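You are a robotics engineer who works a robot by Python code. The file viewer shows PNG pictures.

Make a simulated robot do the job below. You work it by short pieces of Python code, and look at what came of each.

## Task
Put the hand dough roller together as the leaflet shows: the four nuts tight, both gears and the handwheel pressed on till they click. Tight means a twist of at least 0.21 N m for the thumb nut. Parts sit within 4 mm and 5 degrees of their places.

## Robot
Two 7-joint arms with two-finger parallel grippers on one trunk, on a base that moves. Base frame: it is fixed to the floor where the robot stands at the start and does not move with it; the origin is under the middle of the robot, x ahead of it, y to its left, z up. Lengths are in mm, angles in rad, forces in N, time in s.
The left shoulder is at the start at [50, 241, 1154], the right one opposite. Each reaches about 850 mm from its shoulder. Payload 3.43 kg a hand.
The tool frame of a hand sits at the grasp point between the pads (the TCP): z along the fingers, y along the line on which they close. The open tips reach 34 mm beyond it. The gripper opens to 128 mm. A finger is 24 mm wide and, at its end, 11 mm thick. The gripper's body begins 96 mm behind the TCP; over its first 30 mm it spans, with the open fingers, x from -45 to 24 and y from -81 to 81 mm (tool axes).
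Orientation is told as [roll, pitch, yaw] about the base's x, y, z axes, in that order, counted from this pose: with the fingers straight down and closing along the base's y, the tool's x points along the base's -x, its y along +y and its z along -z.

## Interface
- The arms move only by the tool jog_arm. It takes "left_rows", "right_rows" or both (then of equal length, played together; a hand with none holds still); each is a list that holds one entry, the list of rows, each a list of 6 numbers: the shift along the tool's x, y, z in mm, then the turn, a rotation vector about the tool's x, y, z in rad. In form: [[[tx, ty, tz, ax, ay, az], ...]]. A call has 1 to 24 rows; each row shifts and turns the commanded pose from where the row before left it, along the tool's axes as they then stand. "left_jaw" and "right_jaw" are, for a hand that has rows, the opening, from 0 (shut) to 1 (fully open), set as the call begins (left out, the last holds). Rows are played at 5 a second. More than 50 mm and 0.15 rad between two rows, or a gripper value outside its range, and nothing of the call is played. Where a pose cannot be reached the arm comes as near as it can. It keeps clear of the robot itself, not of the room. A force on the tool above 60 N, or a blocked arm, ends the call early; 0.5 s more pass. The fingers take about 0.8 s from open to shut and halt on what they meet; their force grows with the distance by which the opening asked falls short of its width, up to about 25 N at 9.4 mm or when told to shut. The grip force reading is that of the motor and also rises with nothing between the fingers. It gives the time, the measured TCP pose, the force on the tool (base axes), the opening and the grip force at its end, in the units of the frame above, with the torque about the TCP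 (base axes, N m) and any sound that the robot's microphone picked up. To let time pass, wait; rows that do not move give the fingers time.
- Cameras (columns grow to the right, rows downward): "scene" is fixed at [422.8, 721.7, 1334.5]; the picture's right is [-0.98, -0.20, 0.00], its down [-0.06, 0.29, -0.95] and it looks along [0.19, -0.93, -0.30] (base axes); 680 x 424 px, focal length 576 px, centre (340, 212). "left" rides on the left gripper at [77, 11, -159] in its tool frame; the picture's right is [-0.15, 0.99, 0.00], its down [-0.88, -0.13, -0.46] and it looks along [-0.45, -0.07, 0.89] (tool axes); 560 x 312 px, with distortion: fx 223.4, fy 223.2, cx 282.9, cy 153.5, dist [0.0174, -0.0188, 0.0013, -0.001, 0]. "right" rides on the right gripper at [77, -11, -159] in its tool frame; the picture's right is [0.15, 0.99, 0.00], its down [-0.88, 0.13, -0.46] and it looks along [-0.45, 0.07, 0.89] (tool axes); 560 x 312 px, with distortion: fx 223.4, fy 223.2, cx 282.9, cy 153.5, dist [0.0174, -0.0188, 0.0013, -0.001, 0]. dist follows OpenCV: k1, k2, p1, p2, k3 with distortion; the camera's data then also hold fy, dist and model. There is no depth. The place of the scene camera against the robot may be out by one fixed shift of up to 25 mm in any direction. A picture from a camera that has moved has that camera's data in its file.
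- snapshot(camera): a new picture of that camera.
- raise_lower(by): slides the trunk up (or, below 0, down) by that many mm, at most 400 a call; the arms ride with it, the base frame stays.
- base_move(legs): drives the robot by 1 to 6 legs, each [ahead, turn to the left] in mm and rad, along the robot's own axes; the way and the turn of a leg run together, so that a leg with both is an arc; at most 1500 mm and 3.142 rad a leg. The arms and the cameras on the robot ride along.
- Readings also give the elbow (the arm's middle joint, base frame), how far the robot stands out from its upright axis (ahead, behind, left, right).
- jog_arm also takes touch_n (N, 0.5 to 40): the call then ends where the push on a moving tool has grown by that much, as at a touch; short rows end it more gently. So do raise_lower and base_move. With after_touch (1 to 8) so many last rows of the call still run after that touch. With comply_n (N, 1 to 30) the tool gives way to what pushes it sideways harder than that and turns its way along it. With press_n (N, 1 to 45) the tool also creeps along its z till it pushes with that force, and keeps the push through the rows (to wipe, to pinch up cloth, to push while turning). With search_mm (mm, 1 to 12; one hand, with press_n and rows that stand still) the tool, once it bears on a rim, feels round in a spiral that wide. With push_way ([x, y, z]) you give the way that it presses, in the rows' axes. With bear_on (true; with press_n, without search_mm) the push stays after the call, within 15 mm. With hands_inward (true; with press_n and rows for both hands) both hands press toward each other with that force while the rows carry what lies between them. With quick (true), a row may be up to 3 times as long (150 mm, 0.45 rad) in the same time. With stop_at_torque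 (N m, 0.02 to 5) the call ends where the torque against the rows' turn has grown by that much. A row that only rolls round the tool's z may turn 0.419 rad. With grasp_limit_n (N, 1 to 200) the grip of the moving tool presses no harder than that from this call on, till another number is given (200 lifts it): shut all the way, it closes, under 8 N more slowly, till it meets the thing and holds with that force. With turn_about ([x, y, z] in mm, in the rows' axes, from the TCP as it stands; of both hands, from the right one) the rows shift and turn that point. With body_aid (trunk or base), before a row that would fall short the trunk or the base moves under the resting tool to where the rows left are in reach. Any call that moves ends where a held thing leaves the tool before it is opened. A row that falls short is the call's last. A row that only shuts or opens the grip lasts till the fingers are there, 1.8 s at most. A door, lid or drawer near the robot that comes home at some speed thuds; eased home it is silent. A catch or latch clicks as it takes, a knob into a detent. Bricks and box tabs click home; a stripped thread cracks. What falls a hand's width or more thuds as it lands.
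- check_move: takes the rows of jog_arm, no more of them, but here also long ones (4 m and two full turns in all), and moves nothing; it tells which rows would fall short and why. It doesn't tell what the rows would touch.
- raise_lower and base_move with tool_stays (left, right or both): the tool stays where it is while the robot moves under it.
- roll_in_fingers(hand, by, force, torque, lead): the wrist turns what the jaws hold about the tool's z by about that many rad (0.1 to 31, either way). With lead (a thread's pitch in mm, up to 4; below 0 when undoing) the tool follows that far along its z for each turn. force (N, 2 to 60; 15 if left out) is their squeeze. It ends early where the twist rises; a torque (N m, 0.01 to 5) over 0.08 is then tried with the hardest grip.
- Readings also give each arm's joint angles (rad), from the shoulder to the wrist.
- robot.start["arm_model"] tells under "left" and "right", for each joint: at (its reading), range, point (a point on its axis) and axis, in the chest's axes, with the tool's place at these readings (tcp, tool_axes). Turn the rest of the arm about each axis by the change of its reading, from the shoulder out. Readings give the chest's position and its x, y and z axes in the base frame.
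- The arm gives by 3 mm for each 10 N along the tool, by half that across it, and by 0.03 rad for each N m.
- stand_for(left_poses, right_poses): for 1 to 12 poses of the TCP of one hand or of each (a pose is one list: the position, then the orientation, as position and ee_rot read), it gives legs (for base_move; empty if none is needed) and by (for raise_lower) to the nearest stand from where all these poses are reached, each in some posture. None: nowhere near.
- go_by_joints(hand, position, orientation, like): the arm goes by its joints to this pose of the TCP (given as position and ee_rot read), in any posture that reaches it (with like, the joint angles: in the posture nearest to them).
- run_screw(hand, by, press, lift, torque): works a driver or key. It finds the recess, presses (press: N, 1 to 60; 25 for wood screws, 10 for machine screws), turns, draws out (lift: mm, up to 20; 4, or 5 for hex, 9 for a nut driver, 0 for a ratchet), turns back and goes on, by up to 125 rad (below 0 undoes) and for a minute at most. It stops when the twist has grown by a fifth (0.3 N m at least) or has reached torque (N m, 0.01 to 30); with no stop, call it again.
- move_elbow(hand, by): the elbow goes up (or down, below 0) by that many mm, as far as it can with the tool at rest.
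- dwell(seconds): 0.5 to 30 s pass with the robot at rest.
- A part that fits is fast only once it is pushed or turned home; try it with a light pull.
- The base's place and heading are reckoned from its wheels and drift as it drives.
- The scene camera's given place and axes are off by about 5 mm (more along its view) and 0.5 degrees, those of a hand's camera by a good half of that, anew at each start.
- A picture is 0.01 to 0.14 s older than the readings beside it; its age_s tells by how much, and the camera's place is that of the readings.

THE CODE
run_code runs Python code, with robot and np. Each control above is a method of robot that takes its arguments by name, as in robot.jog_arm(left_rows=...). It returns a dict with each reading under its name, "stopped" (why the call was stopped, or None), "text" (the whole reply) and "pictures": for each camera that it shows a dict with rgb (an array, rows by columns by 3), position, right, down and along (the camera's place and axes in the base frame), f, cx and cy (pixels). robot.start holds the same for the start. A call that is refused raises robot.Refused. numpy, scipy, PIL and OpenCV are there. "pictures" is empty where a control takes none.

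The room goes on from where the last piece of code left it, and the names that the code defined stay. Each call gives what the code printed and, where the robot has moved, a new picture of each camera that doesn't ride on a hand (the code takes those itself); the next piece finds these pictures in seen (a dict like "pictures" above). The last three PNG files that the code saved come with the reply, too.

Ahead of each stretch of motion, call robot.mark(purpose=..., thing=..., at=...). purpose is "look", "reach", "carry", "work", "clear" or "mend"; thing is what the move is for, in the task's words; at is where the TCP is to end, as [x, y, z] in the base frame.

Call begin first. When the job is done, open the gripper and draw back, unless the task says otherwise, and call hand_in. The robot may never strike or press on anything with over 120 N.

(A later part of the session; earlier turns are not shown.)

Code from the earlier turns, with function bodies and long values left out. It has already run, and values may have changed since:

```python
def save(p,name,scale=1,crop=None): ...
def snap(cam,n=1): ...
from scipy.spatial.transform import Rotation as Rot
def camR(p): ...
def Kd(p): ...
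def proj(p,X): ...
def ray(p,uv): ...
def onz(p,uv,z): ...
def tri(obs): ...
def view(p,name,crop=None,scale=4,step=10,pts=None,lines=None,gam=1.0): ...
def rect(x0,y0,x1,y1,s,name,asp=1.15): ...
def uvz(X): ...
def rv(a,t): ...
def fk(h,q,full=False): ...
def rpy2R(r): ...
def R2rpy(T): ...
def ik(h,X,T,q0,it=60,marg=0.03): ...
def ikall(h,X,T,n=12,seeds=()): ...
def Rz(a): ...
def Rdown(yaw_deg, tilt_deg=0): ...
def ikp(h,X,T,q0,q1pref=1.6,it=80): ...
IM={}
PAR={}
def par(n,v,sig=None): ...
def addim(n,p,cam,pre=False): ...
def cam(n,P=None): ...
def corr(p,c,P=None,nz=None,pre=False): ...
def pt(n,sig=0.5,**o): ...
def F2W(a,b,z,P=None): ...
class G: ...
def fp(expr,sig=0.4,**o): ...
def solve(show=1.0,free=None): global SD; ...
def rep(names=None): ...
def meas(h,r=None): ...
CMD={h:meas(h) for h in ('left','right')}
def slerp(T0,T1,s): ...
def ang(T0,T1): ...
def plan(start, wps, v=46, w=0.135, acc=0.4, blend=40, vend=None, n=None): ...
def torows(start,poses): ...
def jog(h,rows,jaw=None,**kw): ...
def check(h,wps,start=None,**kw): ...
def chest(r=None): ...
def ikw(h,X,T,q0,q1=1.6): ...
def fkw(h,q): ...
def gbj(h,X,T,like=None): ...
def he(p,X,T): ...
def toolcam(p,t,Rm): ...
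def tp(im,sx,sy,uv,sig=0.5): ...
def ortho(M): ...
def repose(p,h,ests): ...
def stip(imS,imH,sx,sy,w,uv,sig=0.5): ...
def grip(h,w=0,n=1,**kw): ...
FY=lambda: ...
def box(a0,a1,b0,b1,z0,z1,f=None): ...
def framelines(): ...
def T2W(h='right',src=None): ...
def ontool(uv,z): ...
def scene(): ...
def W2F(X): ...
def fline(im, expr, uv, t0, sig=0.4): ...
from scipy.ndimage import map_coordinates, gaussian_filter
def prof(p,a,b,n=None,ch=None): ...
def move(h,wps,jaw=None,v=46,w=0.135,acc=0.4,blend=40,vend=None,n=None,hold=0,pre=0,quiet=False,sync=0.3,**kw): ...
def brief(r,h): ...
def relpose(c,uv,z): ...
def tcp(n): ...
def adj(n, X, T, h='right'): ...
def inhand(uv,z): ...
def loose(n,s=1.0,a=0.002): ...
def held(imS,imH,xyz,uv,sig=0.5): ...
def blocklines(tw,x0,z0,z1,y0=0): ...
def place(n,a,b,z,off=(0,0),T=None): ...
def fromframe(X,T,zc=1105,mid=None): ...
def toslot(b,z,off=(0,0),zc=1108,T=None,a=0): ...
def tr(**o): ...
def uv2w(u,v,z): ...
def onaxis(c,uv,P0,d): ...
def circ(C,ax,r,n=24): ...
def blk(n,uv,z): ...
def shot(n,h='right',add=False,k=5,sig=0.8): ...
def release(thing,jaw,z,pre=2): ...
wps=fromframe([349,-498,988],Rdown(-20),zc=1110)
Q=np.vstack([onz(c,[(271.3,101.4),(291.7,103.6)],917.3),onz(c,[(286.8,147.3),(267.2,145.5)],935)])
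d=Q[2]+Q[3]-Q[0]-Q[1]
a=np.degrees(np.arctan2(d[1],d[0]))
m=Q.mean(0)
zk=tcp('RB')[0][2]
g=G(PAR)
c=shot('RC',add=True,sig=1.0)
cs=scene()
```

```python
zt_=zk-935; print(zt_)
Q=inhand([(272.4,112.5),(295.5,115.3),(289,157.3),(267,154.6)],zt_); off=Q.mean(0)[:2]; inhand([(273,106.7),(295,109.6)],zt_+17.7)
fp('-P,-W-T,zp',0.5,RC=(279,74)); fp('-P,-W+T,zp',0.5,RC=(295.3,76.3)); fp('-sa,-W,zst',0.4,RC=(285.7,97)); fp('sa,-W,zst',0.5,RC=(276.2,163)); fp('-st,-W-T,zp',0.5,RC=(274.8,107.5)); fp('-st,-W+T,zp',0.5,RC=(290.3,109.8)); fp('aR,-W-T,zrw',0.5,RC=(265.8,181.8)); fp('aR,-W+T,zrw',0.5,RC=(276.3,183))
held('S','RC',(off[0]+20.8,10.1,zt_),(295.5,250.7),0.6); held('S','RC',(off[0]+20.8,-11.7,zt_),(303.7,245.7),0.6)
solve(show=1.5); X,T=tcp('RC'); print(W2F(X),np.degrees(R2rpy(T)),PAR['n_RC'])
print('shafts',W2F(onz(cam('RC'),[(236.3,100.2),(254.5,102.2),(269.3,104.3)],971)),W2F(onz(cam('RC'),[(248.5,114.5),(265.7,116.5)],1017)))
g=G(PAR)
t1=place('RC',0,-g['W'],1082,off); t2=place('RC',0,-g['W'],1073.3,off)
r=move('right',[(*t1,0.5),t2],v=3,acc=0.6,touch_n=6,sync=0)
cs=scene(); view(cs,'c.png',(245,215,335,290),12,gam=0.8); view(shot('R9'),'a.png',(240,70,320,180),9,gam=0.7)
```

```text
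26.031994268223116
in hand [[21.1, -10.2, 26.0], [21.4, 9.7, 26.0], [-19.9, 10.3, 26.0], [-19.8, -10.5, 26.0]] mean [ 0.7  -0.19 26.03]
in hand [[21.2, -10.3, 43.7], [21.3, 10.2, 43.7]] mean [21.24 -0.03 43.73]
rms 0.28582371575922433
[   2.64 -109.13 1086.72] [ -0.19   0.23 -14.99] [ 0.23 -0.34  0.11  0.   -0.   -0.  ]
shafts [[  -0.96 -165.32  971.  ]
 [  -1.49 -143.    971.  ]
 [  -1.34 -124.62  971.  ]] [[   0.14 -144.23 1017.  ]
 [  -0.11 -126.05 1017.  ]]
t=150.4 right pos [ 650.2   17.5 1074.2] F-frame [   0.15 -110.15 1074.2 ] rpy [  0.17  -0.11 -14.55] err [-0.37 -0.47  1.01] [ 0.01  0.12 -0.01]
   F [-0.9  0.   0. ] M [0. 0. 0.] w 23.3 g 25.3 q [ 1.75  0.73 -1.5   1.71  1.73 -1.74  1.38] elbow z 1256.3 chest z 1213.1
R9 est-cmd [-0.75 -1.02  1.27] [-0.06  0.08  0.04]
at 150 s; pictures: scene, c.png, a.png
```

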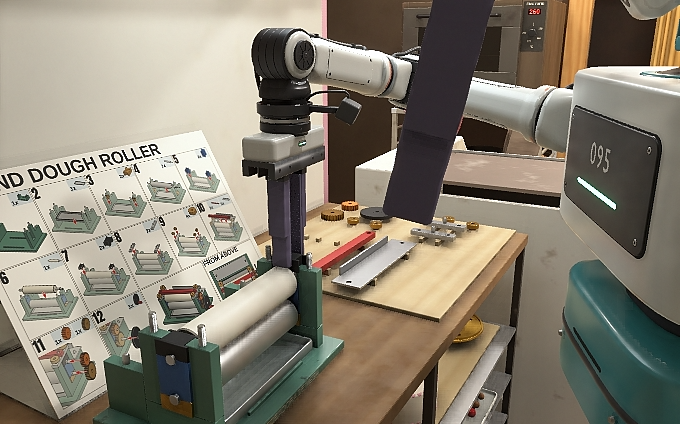

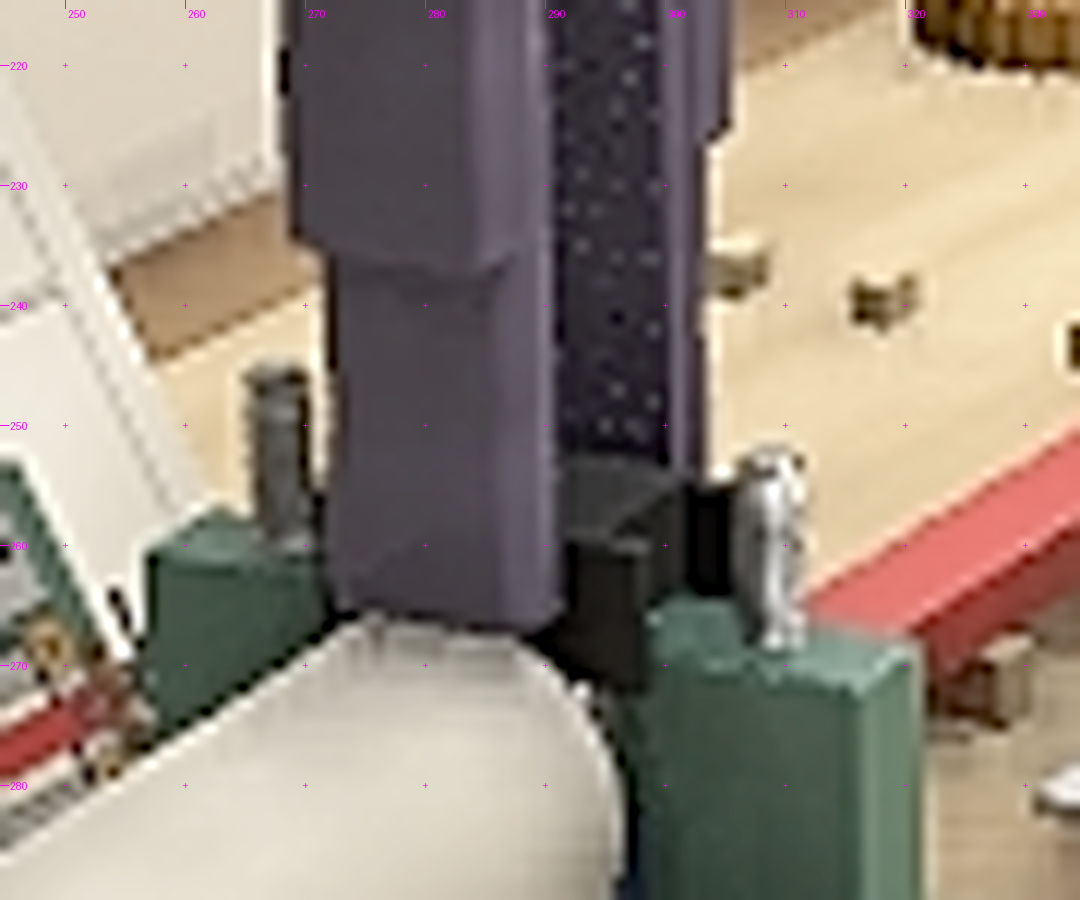

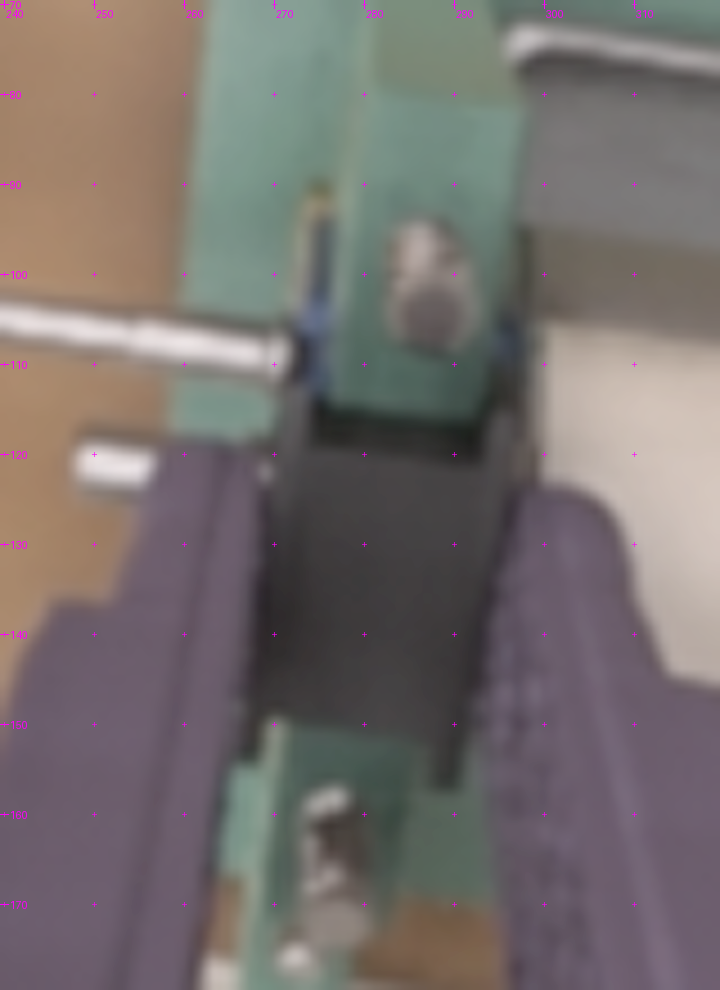

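```python
robot.mark(purpose='clear',thing='second black top block',at=[650,18,1105])
r=grip('right',31)
view(shot('R9'),'a.png',(240,70,320,180),7,gam=0.7)
m=(PAR['cap1n']+PAR['cap1f'])/2; d=PAR['cap1f']-PAR['cap1n']; a=np.degrees(np.arctan2(d[1],d[0])); print(m,a)
robot.mark(purpose='reach',thing='cap',at=[m[0],m[1],964])
r=move('right',fromframe([m[0],m[1],995],Rdown(a),zc=1110),v=49,sync=0)
c=shot('RD'); view(c,'b.png',(235,70,325,180),10); view(scene(),'c.png',(245,235,335,300),12,gam=0.8)
```

```text
t=151.4 right pos [ 650.2   17.5 1074.1] F-frame [   0.15 -110.15 1074.1 ] rpy [  0.17  -0.11 -14.55] err [ 0.22  0.35 -0.11] [ 0.01  0.12 -0.01]
   F [0.2 0.5 0.1] M [-0.03  0.   -0.02] w 31.4 g 0.1 q [ 1.75  0.73 -1.5   1.71  1.73 -1.74  1.38] elbow z 1256.3 chest z 1213.1
R9 est-cmd [-0.12 -0.17  0.14] [-0.07  0.09  0.05]
[ 472.42 -440.93  936.78] -18.682757761306245
t=154.8 right pos [ 471.4 -440.7  994.6] F-frame [ -55.99 -598.79  994.6 ] rpy [ -0.06  -0.11 -18.74] err [-1.02  0.23 -0.4 ] [-0.09 -0.09 -0.05]
   F [-0.8  0.4 -0.4] M [ 0.   -0.03  0.02] w 31.4 g 0.0 q [ 1.74  1.97 -1.61  1.72  1.52 -1.69  0.2 ] elbow z 1195.4 chest z 1210.5
RD est-cmd [-1.73 -0.07 -0.74] [-0.07 -0.09 -0.01]
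at 155 s; pictures: scene, a.png, b.png, c.png
```

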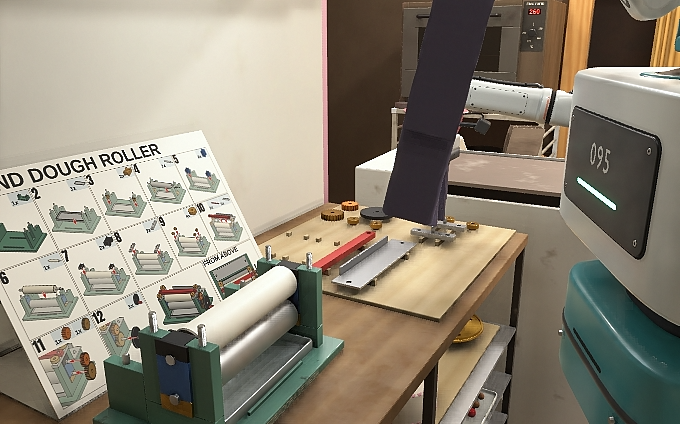

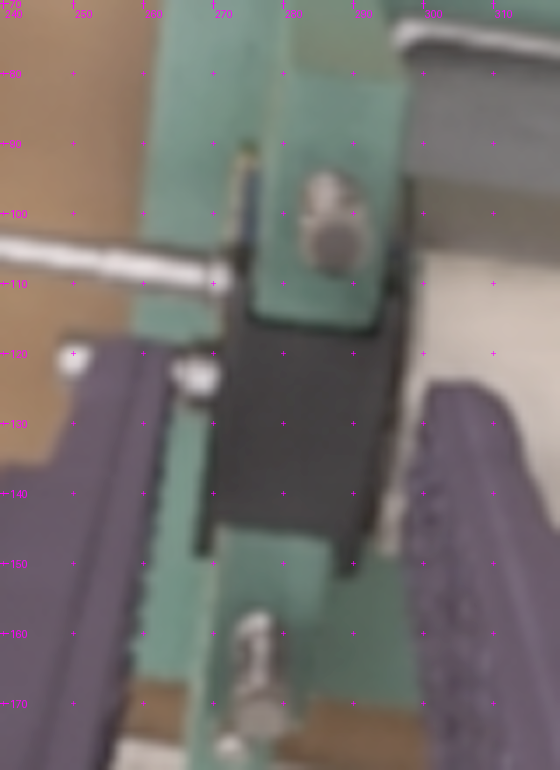

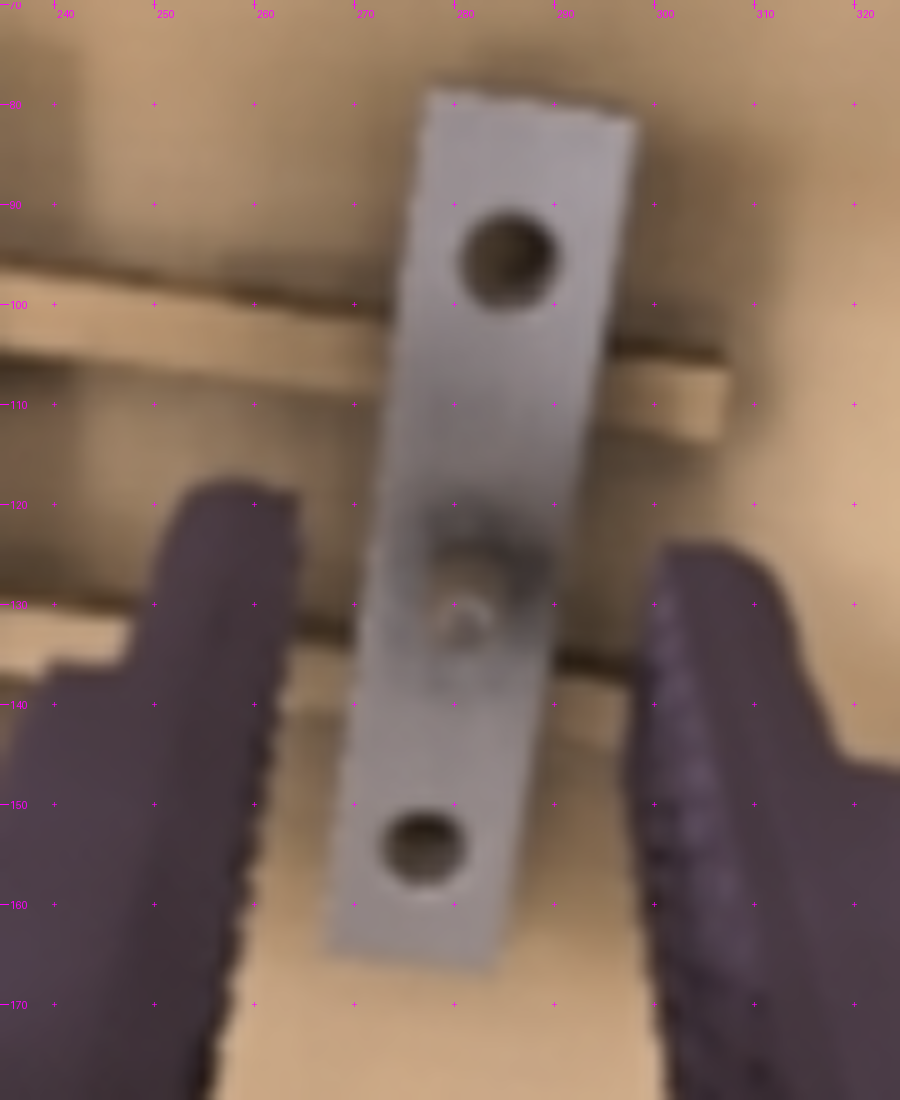

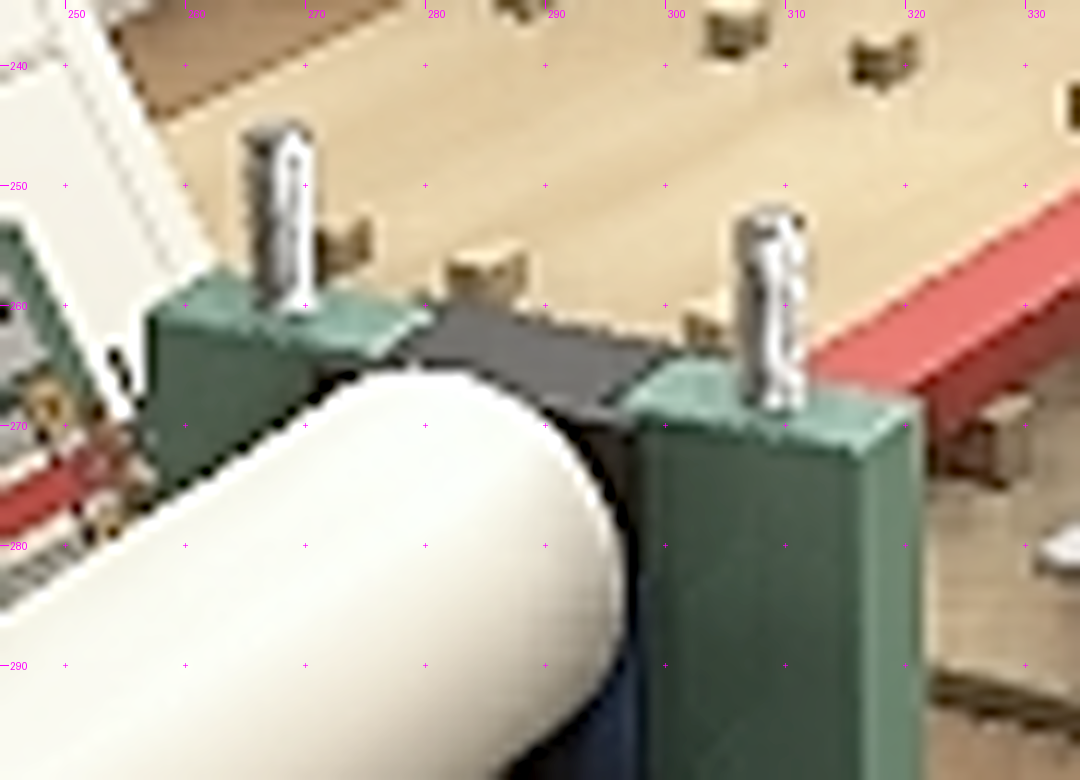

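```python
def blob(p,uv,r,dark=True,ch=None,fr=0.5):
    g=p['rgb'].astype(float); g=g.mean(2) if ch is None else g@np.array(ch,float)
    if not dark: g=-g
    uv=np.array(uv,float)
    for it in range(3):
        yy,xx=np.mgrid[-r:r:0.125,-r:r:0.125]; rr=np.hypot(xx,yy); v=map_coordinates(g,[yy+uv[1],xx+uv[0]],order=3)
        ring=np.median(v[(rr>r*0.85)&(rr<r)]); lo=np.percentile(v[rr<r*0.5],60); m=(v<lo+fr*(ring-lo))&(rr<r)
        uv=uv+[xx[m].mean(),yy[m].mean()]
    return uv,2*np.sqrt(m.sum()/64/np.pi)
c=cam('RD'); h1=blob(c,(285.5,95.6),8); h2=blob(c,(277,154.3),7); print(h1,h2)
Q=onz(c,[h1[0],h2[0]],937); d=Q[1]-Q[0]; a=np.degrees(np.arctan2(d[1],d[0])); m=Q.mean(0); print(m,a,np.linalg.norm(d))
r=move('right',[adj('RD',[m[0],m[1],963.5],Rdown(a))],v=12,sync=0,quiet=True); r=grip('right',0)
c=shot('RE'); zk=tcp('RE')[0][2]; view(c,'a.png',(235,80,325,190),10)
```

```text
(array([285.41,  95.67]), np.float64(9.771032263136313)) (array([276.85, 154.12]), np.float64(7.868371677974248))
[ 473.31 -441.61  937.  ] -18.817374521534298 64.04177558109278
t=156.9 right pos [ 474.1 -440.   962.6] F-frame [ -53.56 -597.43  962.6 ] rpy [  0.06  -0.11 -19.25] err [ 0.79  1.61 -0.9 ] [-0.05 -0.2  -0.44]
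   F [-1.1 -0.5  0.7] M [-0.02  0.03 -0.01] w 19.1 g 25.0 q [ 1.72  1.96 -1.69  1.71  1.52 -1.59  0.21] elbow z 1193.0 chest z 1210.5
RE est-cmd [-0.11  1.21 -0.74] [-0.09 -0.14 -0.45]
at 157 s; pictures: scene, a.png
```

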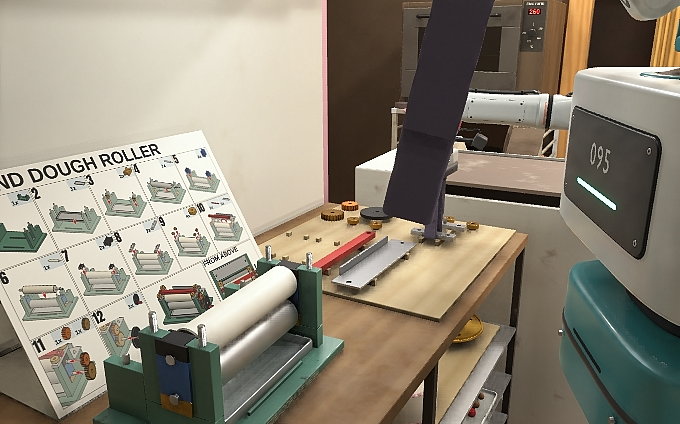

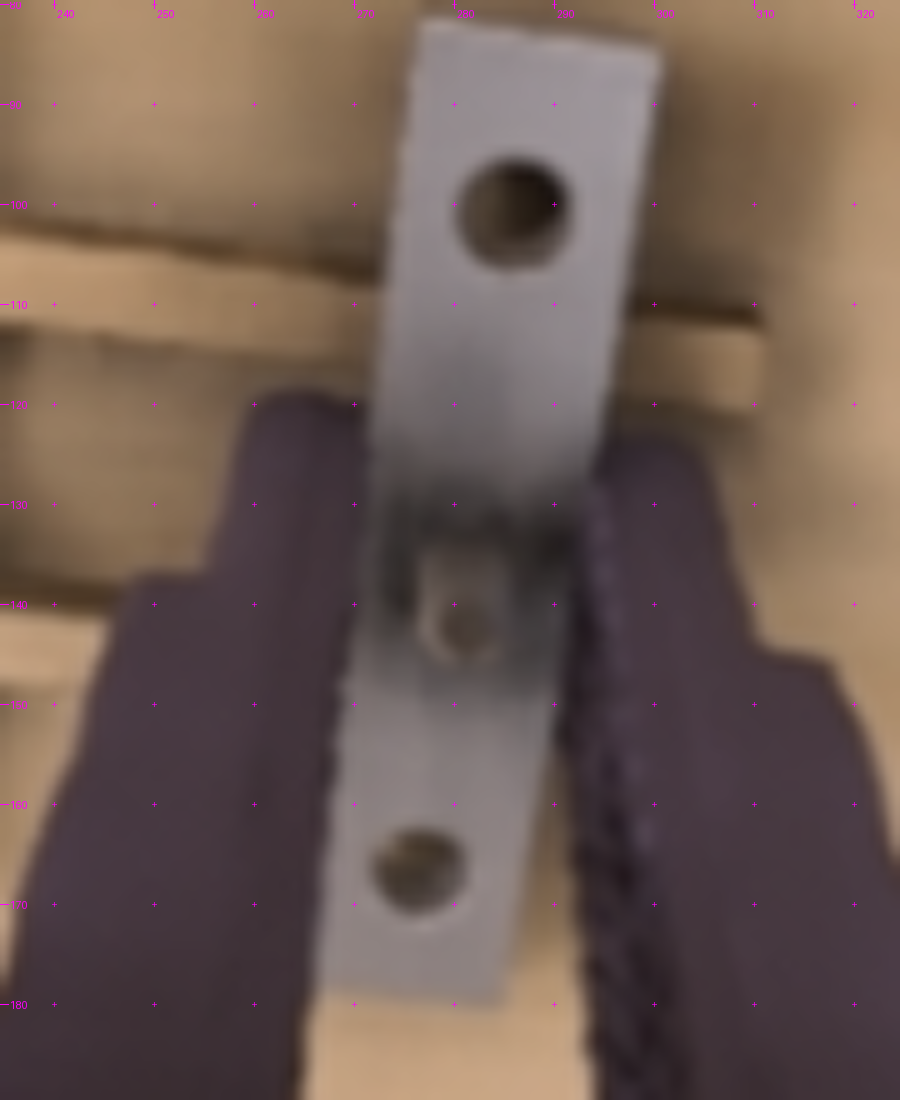

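```python
zt_=zk-937; Q=inhand([(286,100.9),(276.5,166.7)],zt_); off=Q.mean(0)[:2]; print(zt_,np.linalg.norm(Q[0]-Q[1]),np.degrees(np.arctan2((Q[0]-Q[1])[1],(Q[0]-Q[1])[0])))
g=G(PAR)
robot.mark(purpose='carry',thing='cap',at=F2W(0,g['W'],1074).tolist())
r=move('right',toslot(g['W'],1096,off,zc=1115),v=49,sync=0)
c=shot('RF',add=True,sig=1.0); cs=scene()
view(c,'b.png',(235,60,325,200),9); view(cs,'c.png',(125,280,230,360),12)
```

```text
in hand [[32.6, -0.2, 25.9], [-31.5, -0.1, 25.9]] mean [ 0.55 -0.15 25.91]
25.908148853515172 64.04668548190867 -0.13834035085484966
t=161.2 right pos [ 709.1  227.3 1096.2] F-frame [   3.65  107.73 1096.2 ] rpy [  0.17   0.11 -15.13] err [ 2.36 -3.2   0.2 ] [ 0.2   0.07 -0.36]
   F [ 0.8 -0.5 -0.8] M [-0.02  0.    0.01] w 19.1 g 25.1 q [ 1.8  -0.03 -1.55  0.86  1.73 -1.73  1.28] elbow z 1281.3 chest z 1210.8
RF est-cmd [ 1.91 -2.83  0.61] [ 0.19  0.05 -0.34]
at 161 s; pictures: scene, b.png, c.png
```

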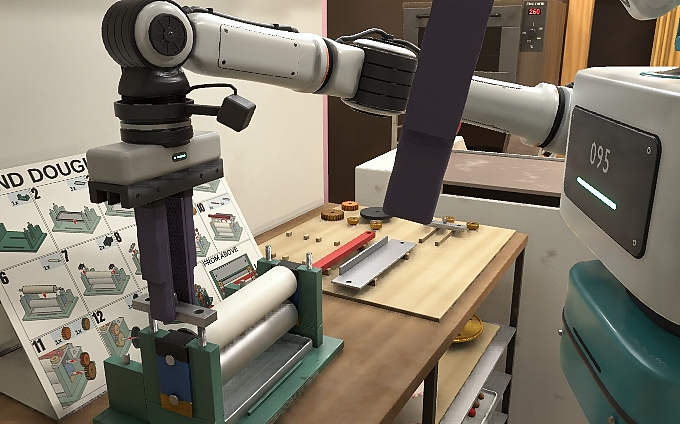

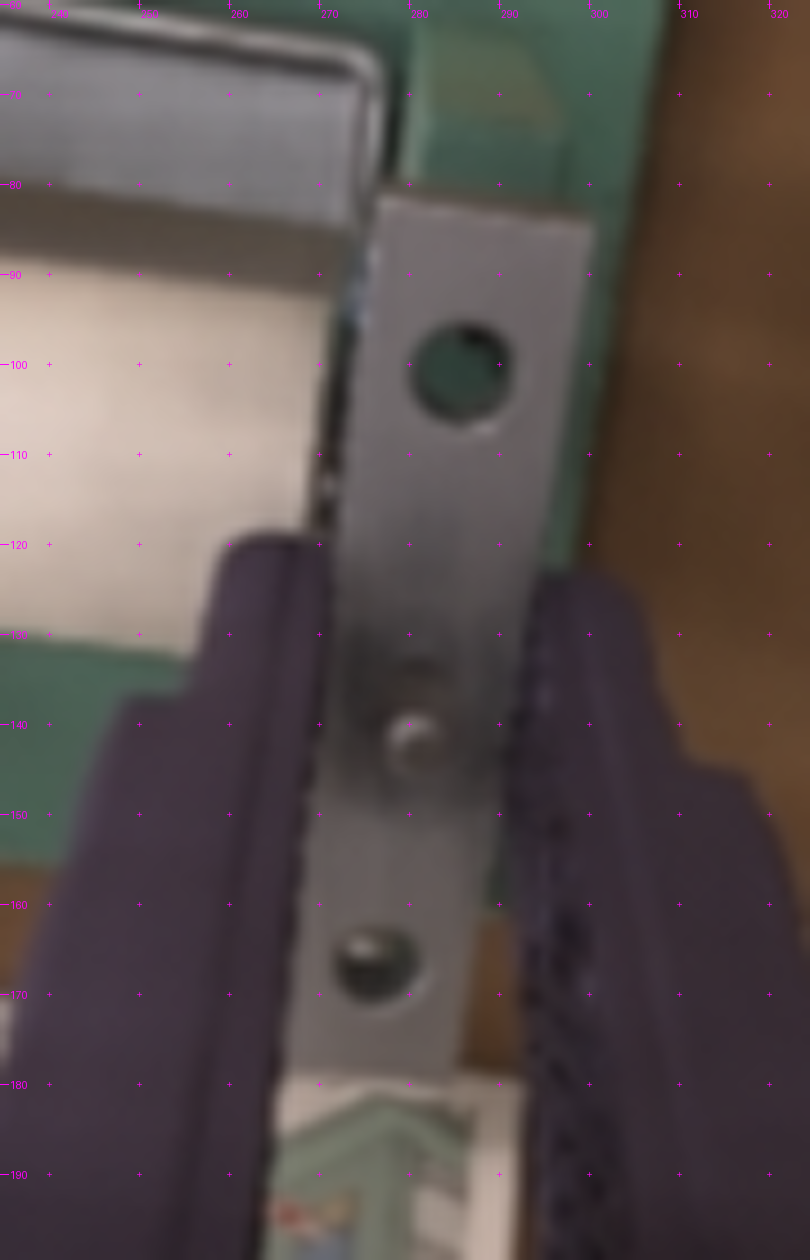

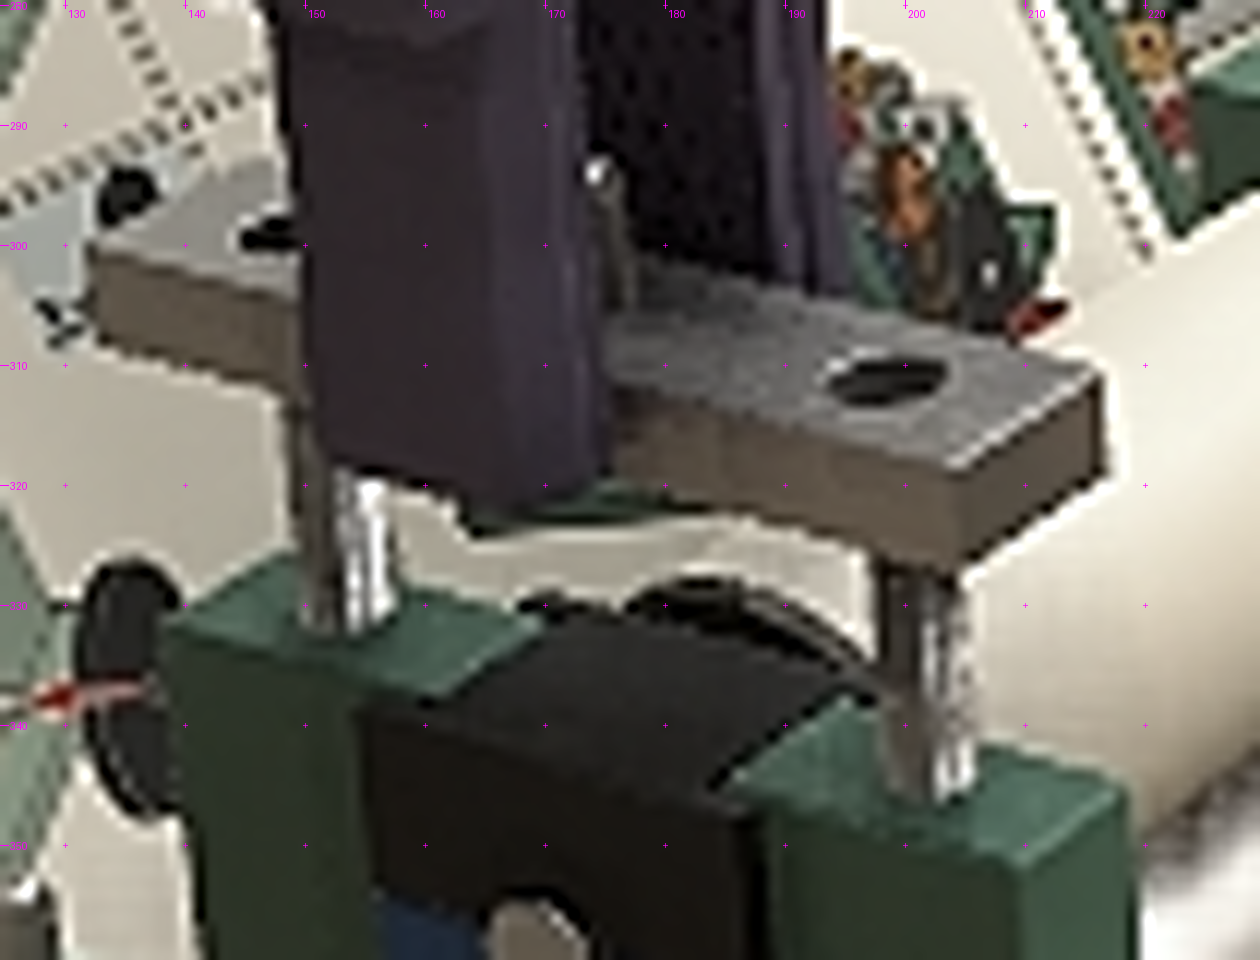

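```python
import inspect
print(meas('right'))
```

```text
(array([ 709.1,  227.3, 1096.2]), array([[-0.97,  0.26, -0.  ],
       [ 0.26,  0.97,  0.  ],
       [ 0.  ,  0.  , -1.  ]]))
at 161 s; pictures: none, as the robot has not moved
```

```python
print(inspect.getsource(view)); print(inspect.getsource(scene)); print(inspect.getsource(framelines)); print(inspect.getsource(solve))
print(list(IM.keys()))
print({k:np.round(v,2) for k,v in G(PAR).items() if not k.startswith('n_') and np.ndim(v)==0})
```

```text
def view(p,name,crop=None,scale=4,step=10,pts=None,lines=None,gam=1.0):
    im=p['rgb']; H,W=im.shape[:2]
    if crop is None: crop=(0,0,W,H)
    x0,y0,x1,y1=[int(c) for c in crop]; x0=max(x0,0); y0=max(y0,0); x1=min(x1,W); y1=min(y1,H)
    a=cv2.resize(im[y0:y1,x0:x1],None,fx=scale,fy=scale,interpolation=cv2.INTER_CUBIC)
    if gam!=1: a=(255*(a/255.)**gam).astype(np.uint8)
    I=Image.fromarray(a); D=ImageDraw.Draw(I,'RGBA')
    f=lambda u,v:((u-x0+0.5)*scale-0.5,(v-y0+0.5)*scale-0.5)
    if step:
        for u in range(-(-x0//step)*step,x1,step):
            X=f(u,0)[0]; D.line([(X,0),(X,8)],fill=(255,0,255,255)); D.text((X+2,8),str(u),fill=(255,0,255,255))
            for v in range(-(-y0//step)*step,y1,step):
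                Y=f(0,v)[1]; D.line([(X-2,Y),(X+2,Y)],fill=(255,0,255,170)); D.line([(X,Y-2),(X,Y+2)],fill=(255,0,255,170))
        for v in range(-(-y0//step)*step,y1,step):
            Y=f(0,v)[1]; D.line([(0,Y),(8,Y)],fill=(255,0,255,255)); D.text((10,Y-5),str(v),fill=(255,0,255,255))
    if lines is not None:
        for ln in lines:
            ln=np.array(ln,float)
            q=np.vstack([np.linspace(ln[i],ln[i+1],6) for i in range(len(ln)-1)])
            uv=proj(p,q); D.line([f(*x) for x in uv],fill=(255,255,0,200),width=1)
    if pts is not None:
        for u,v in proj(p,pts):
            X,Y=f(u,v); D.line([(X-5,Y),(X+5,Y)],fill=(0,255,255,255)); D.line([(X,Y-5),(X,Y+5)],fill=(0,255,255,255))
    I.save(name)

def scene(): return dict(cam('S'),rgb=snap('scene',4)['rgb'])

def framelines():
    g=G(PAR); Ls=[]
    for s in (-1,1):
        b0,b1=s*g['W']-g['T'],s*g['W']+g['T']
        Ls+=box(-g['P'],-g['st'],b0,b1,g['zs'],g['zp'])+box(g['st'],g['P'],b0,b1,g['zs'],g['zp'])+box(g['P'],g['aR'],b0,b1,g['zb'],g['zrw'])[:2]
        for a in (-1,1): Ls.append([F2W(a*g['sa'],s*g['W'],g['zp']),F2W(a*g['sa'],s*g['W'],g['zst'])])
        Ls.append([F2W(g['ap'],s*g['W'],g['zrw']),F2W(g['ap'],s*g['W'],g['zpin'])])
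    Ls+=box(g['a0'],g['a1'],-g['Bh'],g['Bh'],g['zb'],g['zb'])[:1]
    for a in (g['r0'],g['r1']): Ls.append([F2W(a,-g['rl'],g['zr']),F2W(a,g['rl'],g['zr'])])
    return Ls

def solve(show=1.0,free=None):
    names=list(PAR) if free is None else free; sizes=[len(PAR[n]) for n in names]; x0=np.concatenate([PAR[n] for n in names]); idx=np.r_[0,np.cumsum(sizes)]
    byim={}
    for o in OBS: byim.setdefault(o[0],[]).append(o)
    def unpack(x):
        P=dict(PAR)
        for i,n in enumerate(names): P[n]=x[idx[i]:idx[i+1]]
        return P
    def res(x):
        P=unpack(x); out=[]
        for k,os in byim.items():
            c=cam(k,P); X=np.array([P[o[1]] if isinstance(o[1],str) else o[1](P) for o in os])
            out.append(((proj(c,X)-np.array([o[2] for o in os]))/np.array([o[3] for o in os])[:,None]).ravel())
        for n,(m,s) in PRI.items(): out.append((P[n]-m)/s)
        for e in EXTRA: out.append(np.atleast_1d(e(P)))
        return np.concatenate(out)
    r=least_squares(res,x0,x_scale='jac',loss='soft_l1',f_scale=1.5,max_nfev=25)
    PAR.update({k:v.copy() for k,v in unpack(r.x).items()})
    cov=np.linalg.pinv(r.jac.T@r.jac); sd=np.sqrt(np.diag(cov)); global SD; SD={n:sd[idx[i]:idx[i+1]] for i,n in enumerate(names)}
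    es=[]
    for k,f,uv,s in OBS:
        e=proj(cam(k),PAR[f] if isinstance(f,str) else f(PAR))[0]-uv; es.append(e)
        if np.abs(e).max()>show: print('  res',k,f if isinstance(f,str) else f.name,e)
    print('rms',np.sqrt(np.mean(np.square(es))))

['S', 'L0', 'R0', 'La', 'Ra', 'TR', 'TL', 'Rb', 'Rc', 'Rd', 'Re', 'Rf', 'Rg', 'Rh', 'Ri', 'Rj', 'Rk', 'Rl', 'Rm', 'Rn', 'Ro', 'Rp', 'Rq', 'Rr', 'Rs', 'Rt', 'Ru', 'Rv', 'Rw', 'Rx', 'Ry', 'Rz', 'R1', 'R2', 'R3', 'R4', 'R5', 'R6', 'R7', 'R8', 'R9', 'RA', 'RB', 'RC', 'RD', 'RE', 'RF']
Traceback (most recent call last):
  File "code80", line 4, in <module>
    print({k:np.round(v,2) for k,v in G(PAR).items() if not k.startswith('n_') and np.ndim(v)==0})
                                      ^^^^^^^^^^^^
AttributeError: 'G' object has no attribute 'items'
at 161 s; pictures: none, as the robot has not moved
```

```python
print({k:np.round(v,2).tolist() for k,v in PAR.items() if not k.startswith('n_') and len(v)<=3})
S=scene()
X,T=tcp('RF')
def capl(X,T,off=(0.55,-0.15),zt=25.9):
    L=[]
    for z in (zt,zt+8):
        L.append([X+T@np.array([off[0]+x,off[1]+y,z]) for x,y in [(-42,-10),(42,-10),(42,10),(-42,10),(-42,-10)]])
    return L
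view(cam('RF'),'a.png',crop=(190,20,370,200),scale=6,lines=framelines())
view(S,'b.png',crop=(110,270,250,410),scale=7,lines=framelines()+capl(X,T))
view(S,'c.png',scale=2,step=50)
```

```text
{'pre': [5.1, 4.05, -0.01], 'fx': [678.12], 'fy': [124.06], 'fphi': [-0.26], 'zb': [922.7], 'zt': [910.35], 'W': [110.06], 'T': [7.34], 'P': [46.79], 'st': [15.91], 'sb': [15.93], 'zs': [952.3], 'zp': [1034.61], 'sa': [32.18], 'zst': [1056.38], 'aR': [105.43], 'zrw': [984.16], 'ap': [78.21], 'zpin': [994.98], 'a0': [-69.54], 'a1': [108.76], 'Bh': [139.42], 'rl': [59.5], 'r0': [-46.42], 'r1': [45.56], 'zr': [926.79], 'boardNR': [295.03, -546.88, 917.19], 'tabNR': [268.64, -549.55, 907.07], 'boardNL': [446.76, -95.07, 916.65], 'trayFL': [534.11, -132.33, 932.09], 'trayNL': [456.84, -105.87, 931.77], 'trayNR': [396.2, -291.08, 931.18], 'trayFR': [472.83, -316.07, 932.52], 'plateHR': [531.38, -376.29, 932.59], 'plateHL': [601.38, -168.03, 932.32], 'plateNR': [501.03, -378.62, 932.45], 'plateNL': [578.0, -147.56, 932.68], 'plateFL': [631.25, -164.97, 932.45], 'plateFR': [553.93, -396.3, 932.21], 'lipL': [621.19, -190.6, 948.26], 'lipR': [560.85, -370.1, 947.27], 'redHR': [602.62, -400.21, 941.0], 'redHL': [671.96, -191.46, 940.99], 'wheel': [608.21, -571.17, 934.9], 'orange': [685.68, -638.94, 930.91], 'brown': [713.14, -558.87, 930.29], 'nut4': [600.58, -498.76, 930.86], 'nut3': [655.98, -519.63, 930.69], 'nut2': [442.95, -568.24, 929.89], 'nut1': [389.86, -534.86, 931.04], 'cap1n': [442.05, -430.66, 936.89], 'cap1f': [502.79, -451.2, 936.67], 'cap2n': [419.83, -497.04, 936.92], 'cap2f': [480.56, -517.57, 936.92], 'tip': [11.72, 64.94, 34.39], 't1': [-83.76], 't2': [49.94], 't3': [-110.23], 't4': [-64.36], 't5': [99.11], 't6': [-84.29], 't7': [53.95], 't8': [-110.87], 't9': [105.5], 't10':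 [-85.03], 't11': [54.01], 'stainN': [607.08, 109.12, 922.67], 'stainF': [788.51, 128.14, 919.92]}
at 161 s; pictures: a.png, b.png, c.png
```

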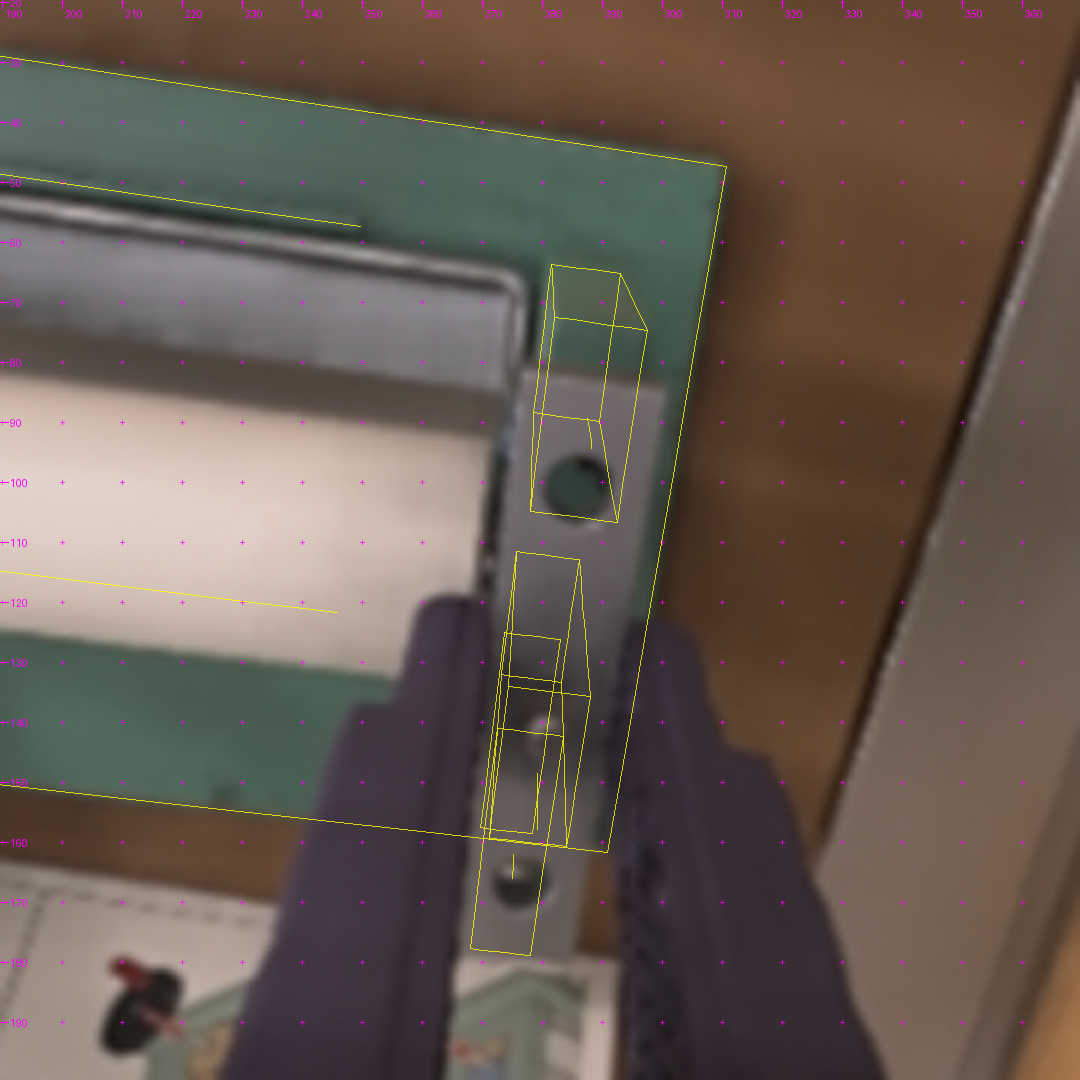

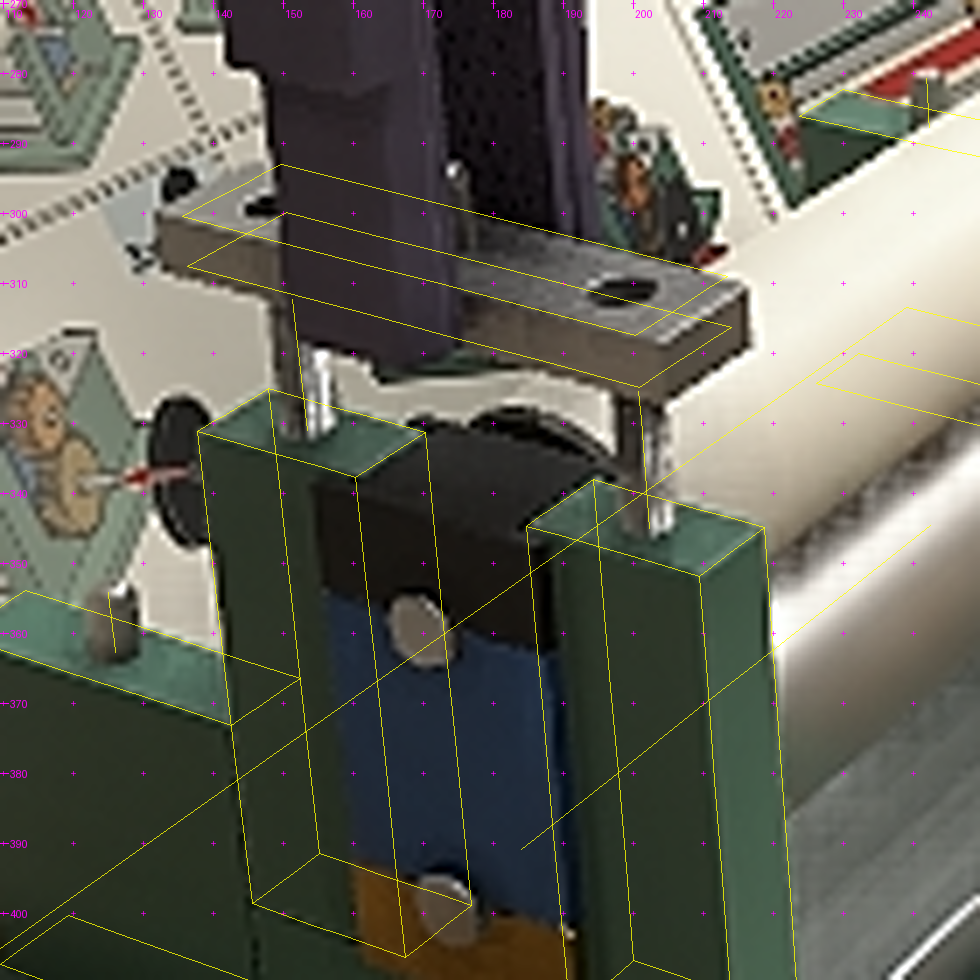

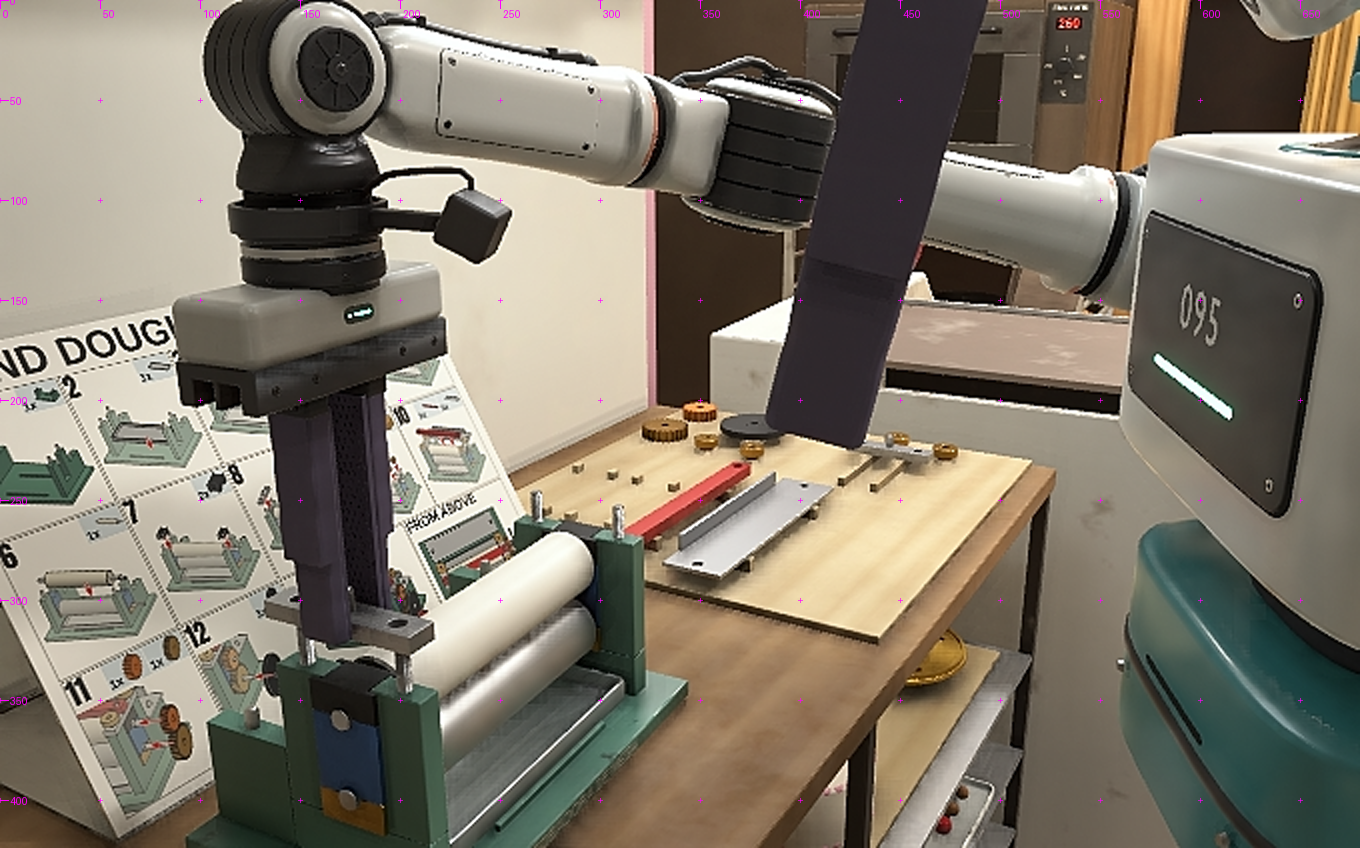

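```python
fp('(-P,W-T,zp)',0.5,RF=(281.3,72.5)); fp('(-P,W+T,zp)',0.5,RF=(297.3,74.8))
fp('(a0,Bh,zb)',0.5,RF=(310.6,47.5))
held('S','RF',(32.6,-0.2,25.9),(198.5,311.3),0.5)
solve(1.3)
X,T=tcp('RF'); print(X,W2F(X),PAR['n_RF'],np.degrees(R2rpy(T)),FY())
print('holes',W2F(X+T@np.array([32.6,-0.2,34])),W2F(X+T@np.array([-31.5,-0.1,34])))
print(place('RF',0,G(PAR)['W'],1093,off)[0]-CMD['right'][0], CMD['right'][0])
```

```text
res L0 trayNL [-0.27  1.46]
rms 0.2846544647605959
[ 708.6   228.15 1096.53] [   2.94  108.47 1096.53] [ 0.05  0.34 -0.05 -0.    0.    0.  ] [  0.14   0.1  -15.06] -14.768969459601918
holes [ -29.71  108.52 1062.58] [  34.38  108.29 1062.47]
[-1.88  2.29 -3.53] [ 708.55  227.81 1096.58]
at 161 s; pictures: none, as the robot has not moved
```

```python
g=G(PAR)
Xt,Tt=place('RF',0,g['W'],1092.5,off)
robot.mark(purpose='carry',thing='grey cap',at=[float(Xt[0]),float(Xt[1]),1073.5])
r=move('right',[(Xt,Tt)],v=4,sync=0)
shot('RG',add=True); S=scene()
X,T=tcp('RG'); print('holes',W2F(X+T@np.array([32.6,-0.2,34])),W2F(X+T@np.array([-31.5,-0.1,34])))
view(cam('RG'),'a.png',crop=(220,30,340,190),scale=7,lines=framelines())
view(S,'b.png',crop=(110,270,250,380),scale=8,lines=framelines(),pts=[X+T@np.array([32.6,-0.2,25.9])])
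```

```text
t=162.3 right pos [ 707.   232.3 1092.9] F-frame [   0.34  112.07 1092.9 ] rpy [ -0.17  -0.11 -14.73] err [0.32 2.2  0.35] [-0.03 -0.01 -0.26]
   F [-0.1  0.5 -0.4] M [ 0.04 -0.03 -0.02] w 19.1 g 24.9 q [ 1.79 -0.04 -1.55  0.85  1.73 -1.73  1.28] elbow z 1279.3 chest z 1210.8
RG est-cmd [-0.28  1.86  0.27] [-0.03  0.02 -0.21]
holes [ -32.56  110.87 1058.72] [  31.54  111.1  1058.81]
at 162 s; pictures: scene, a.png, b.png
```

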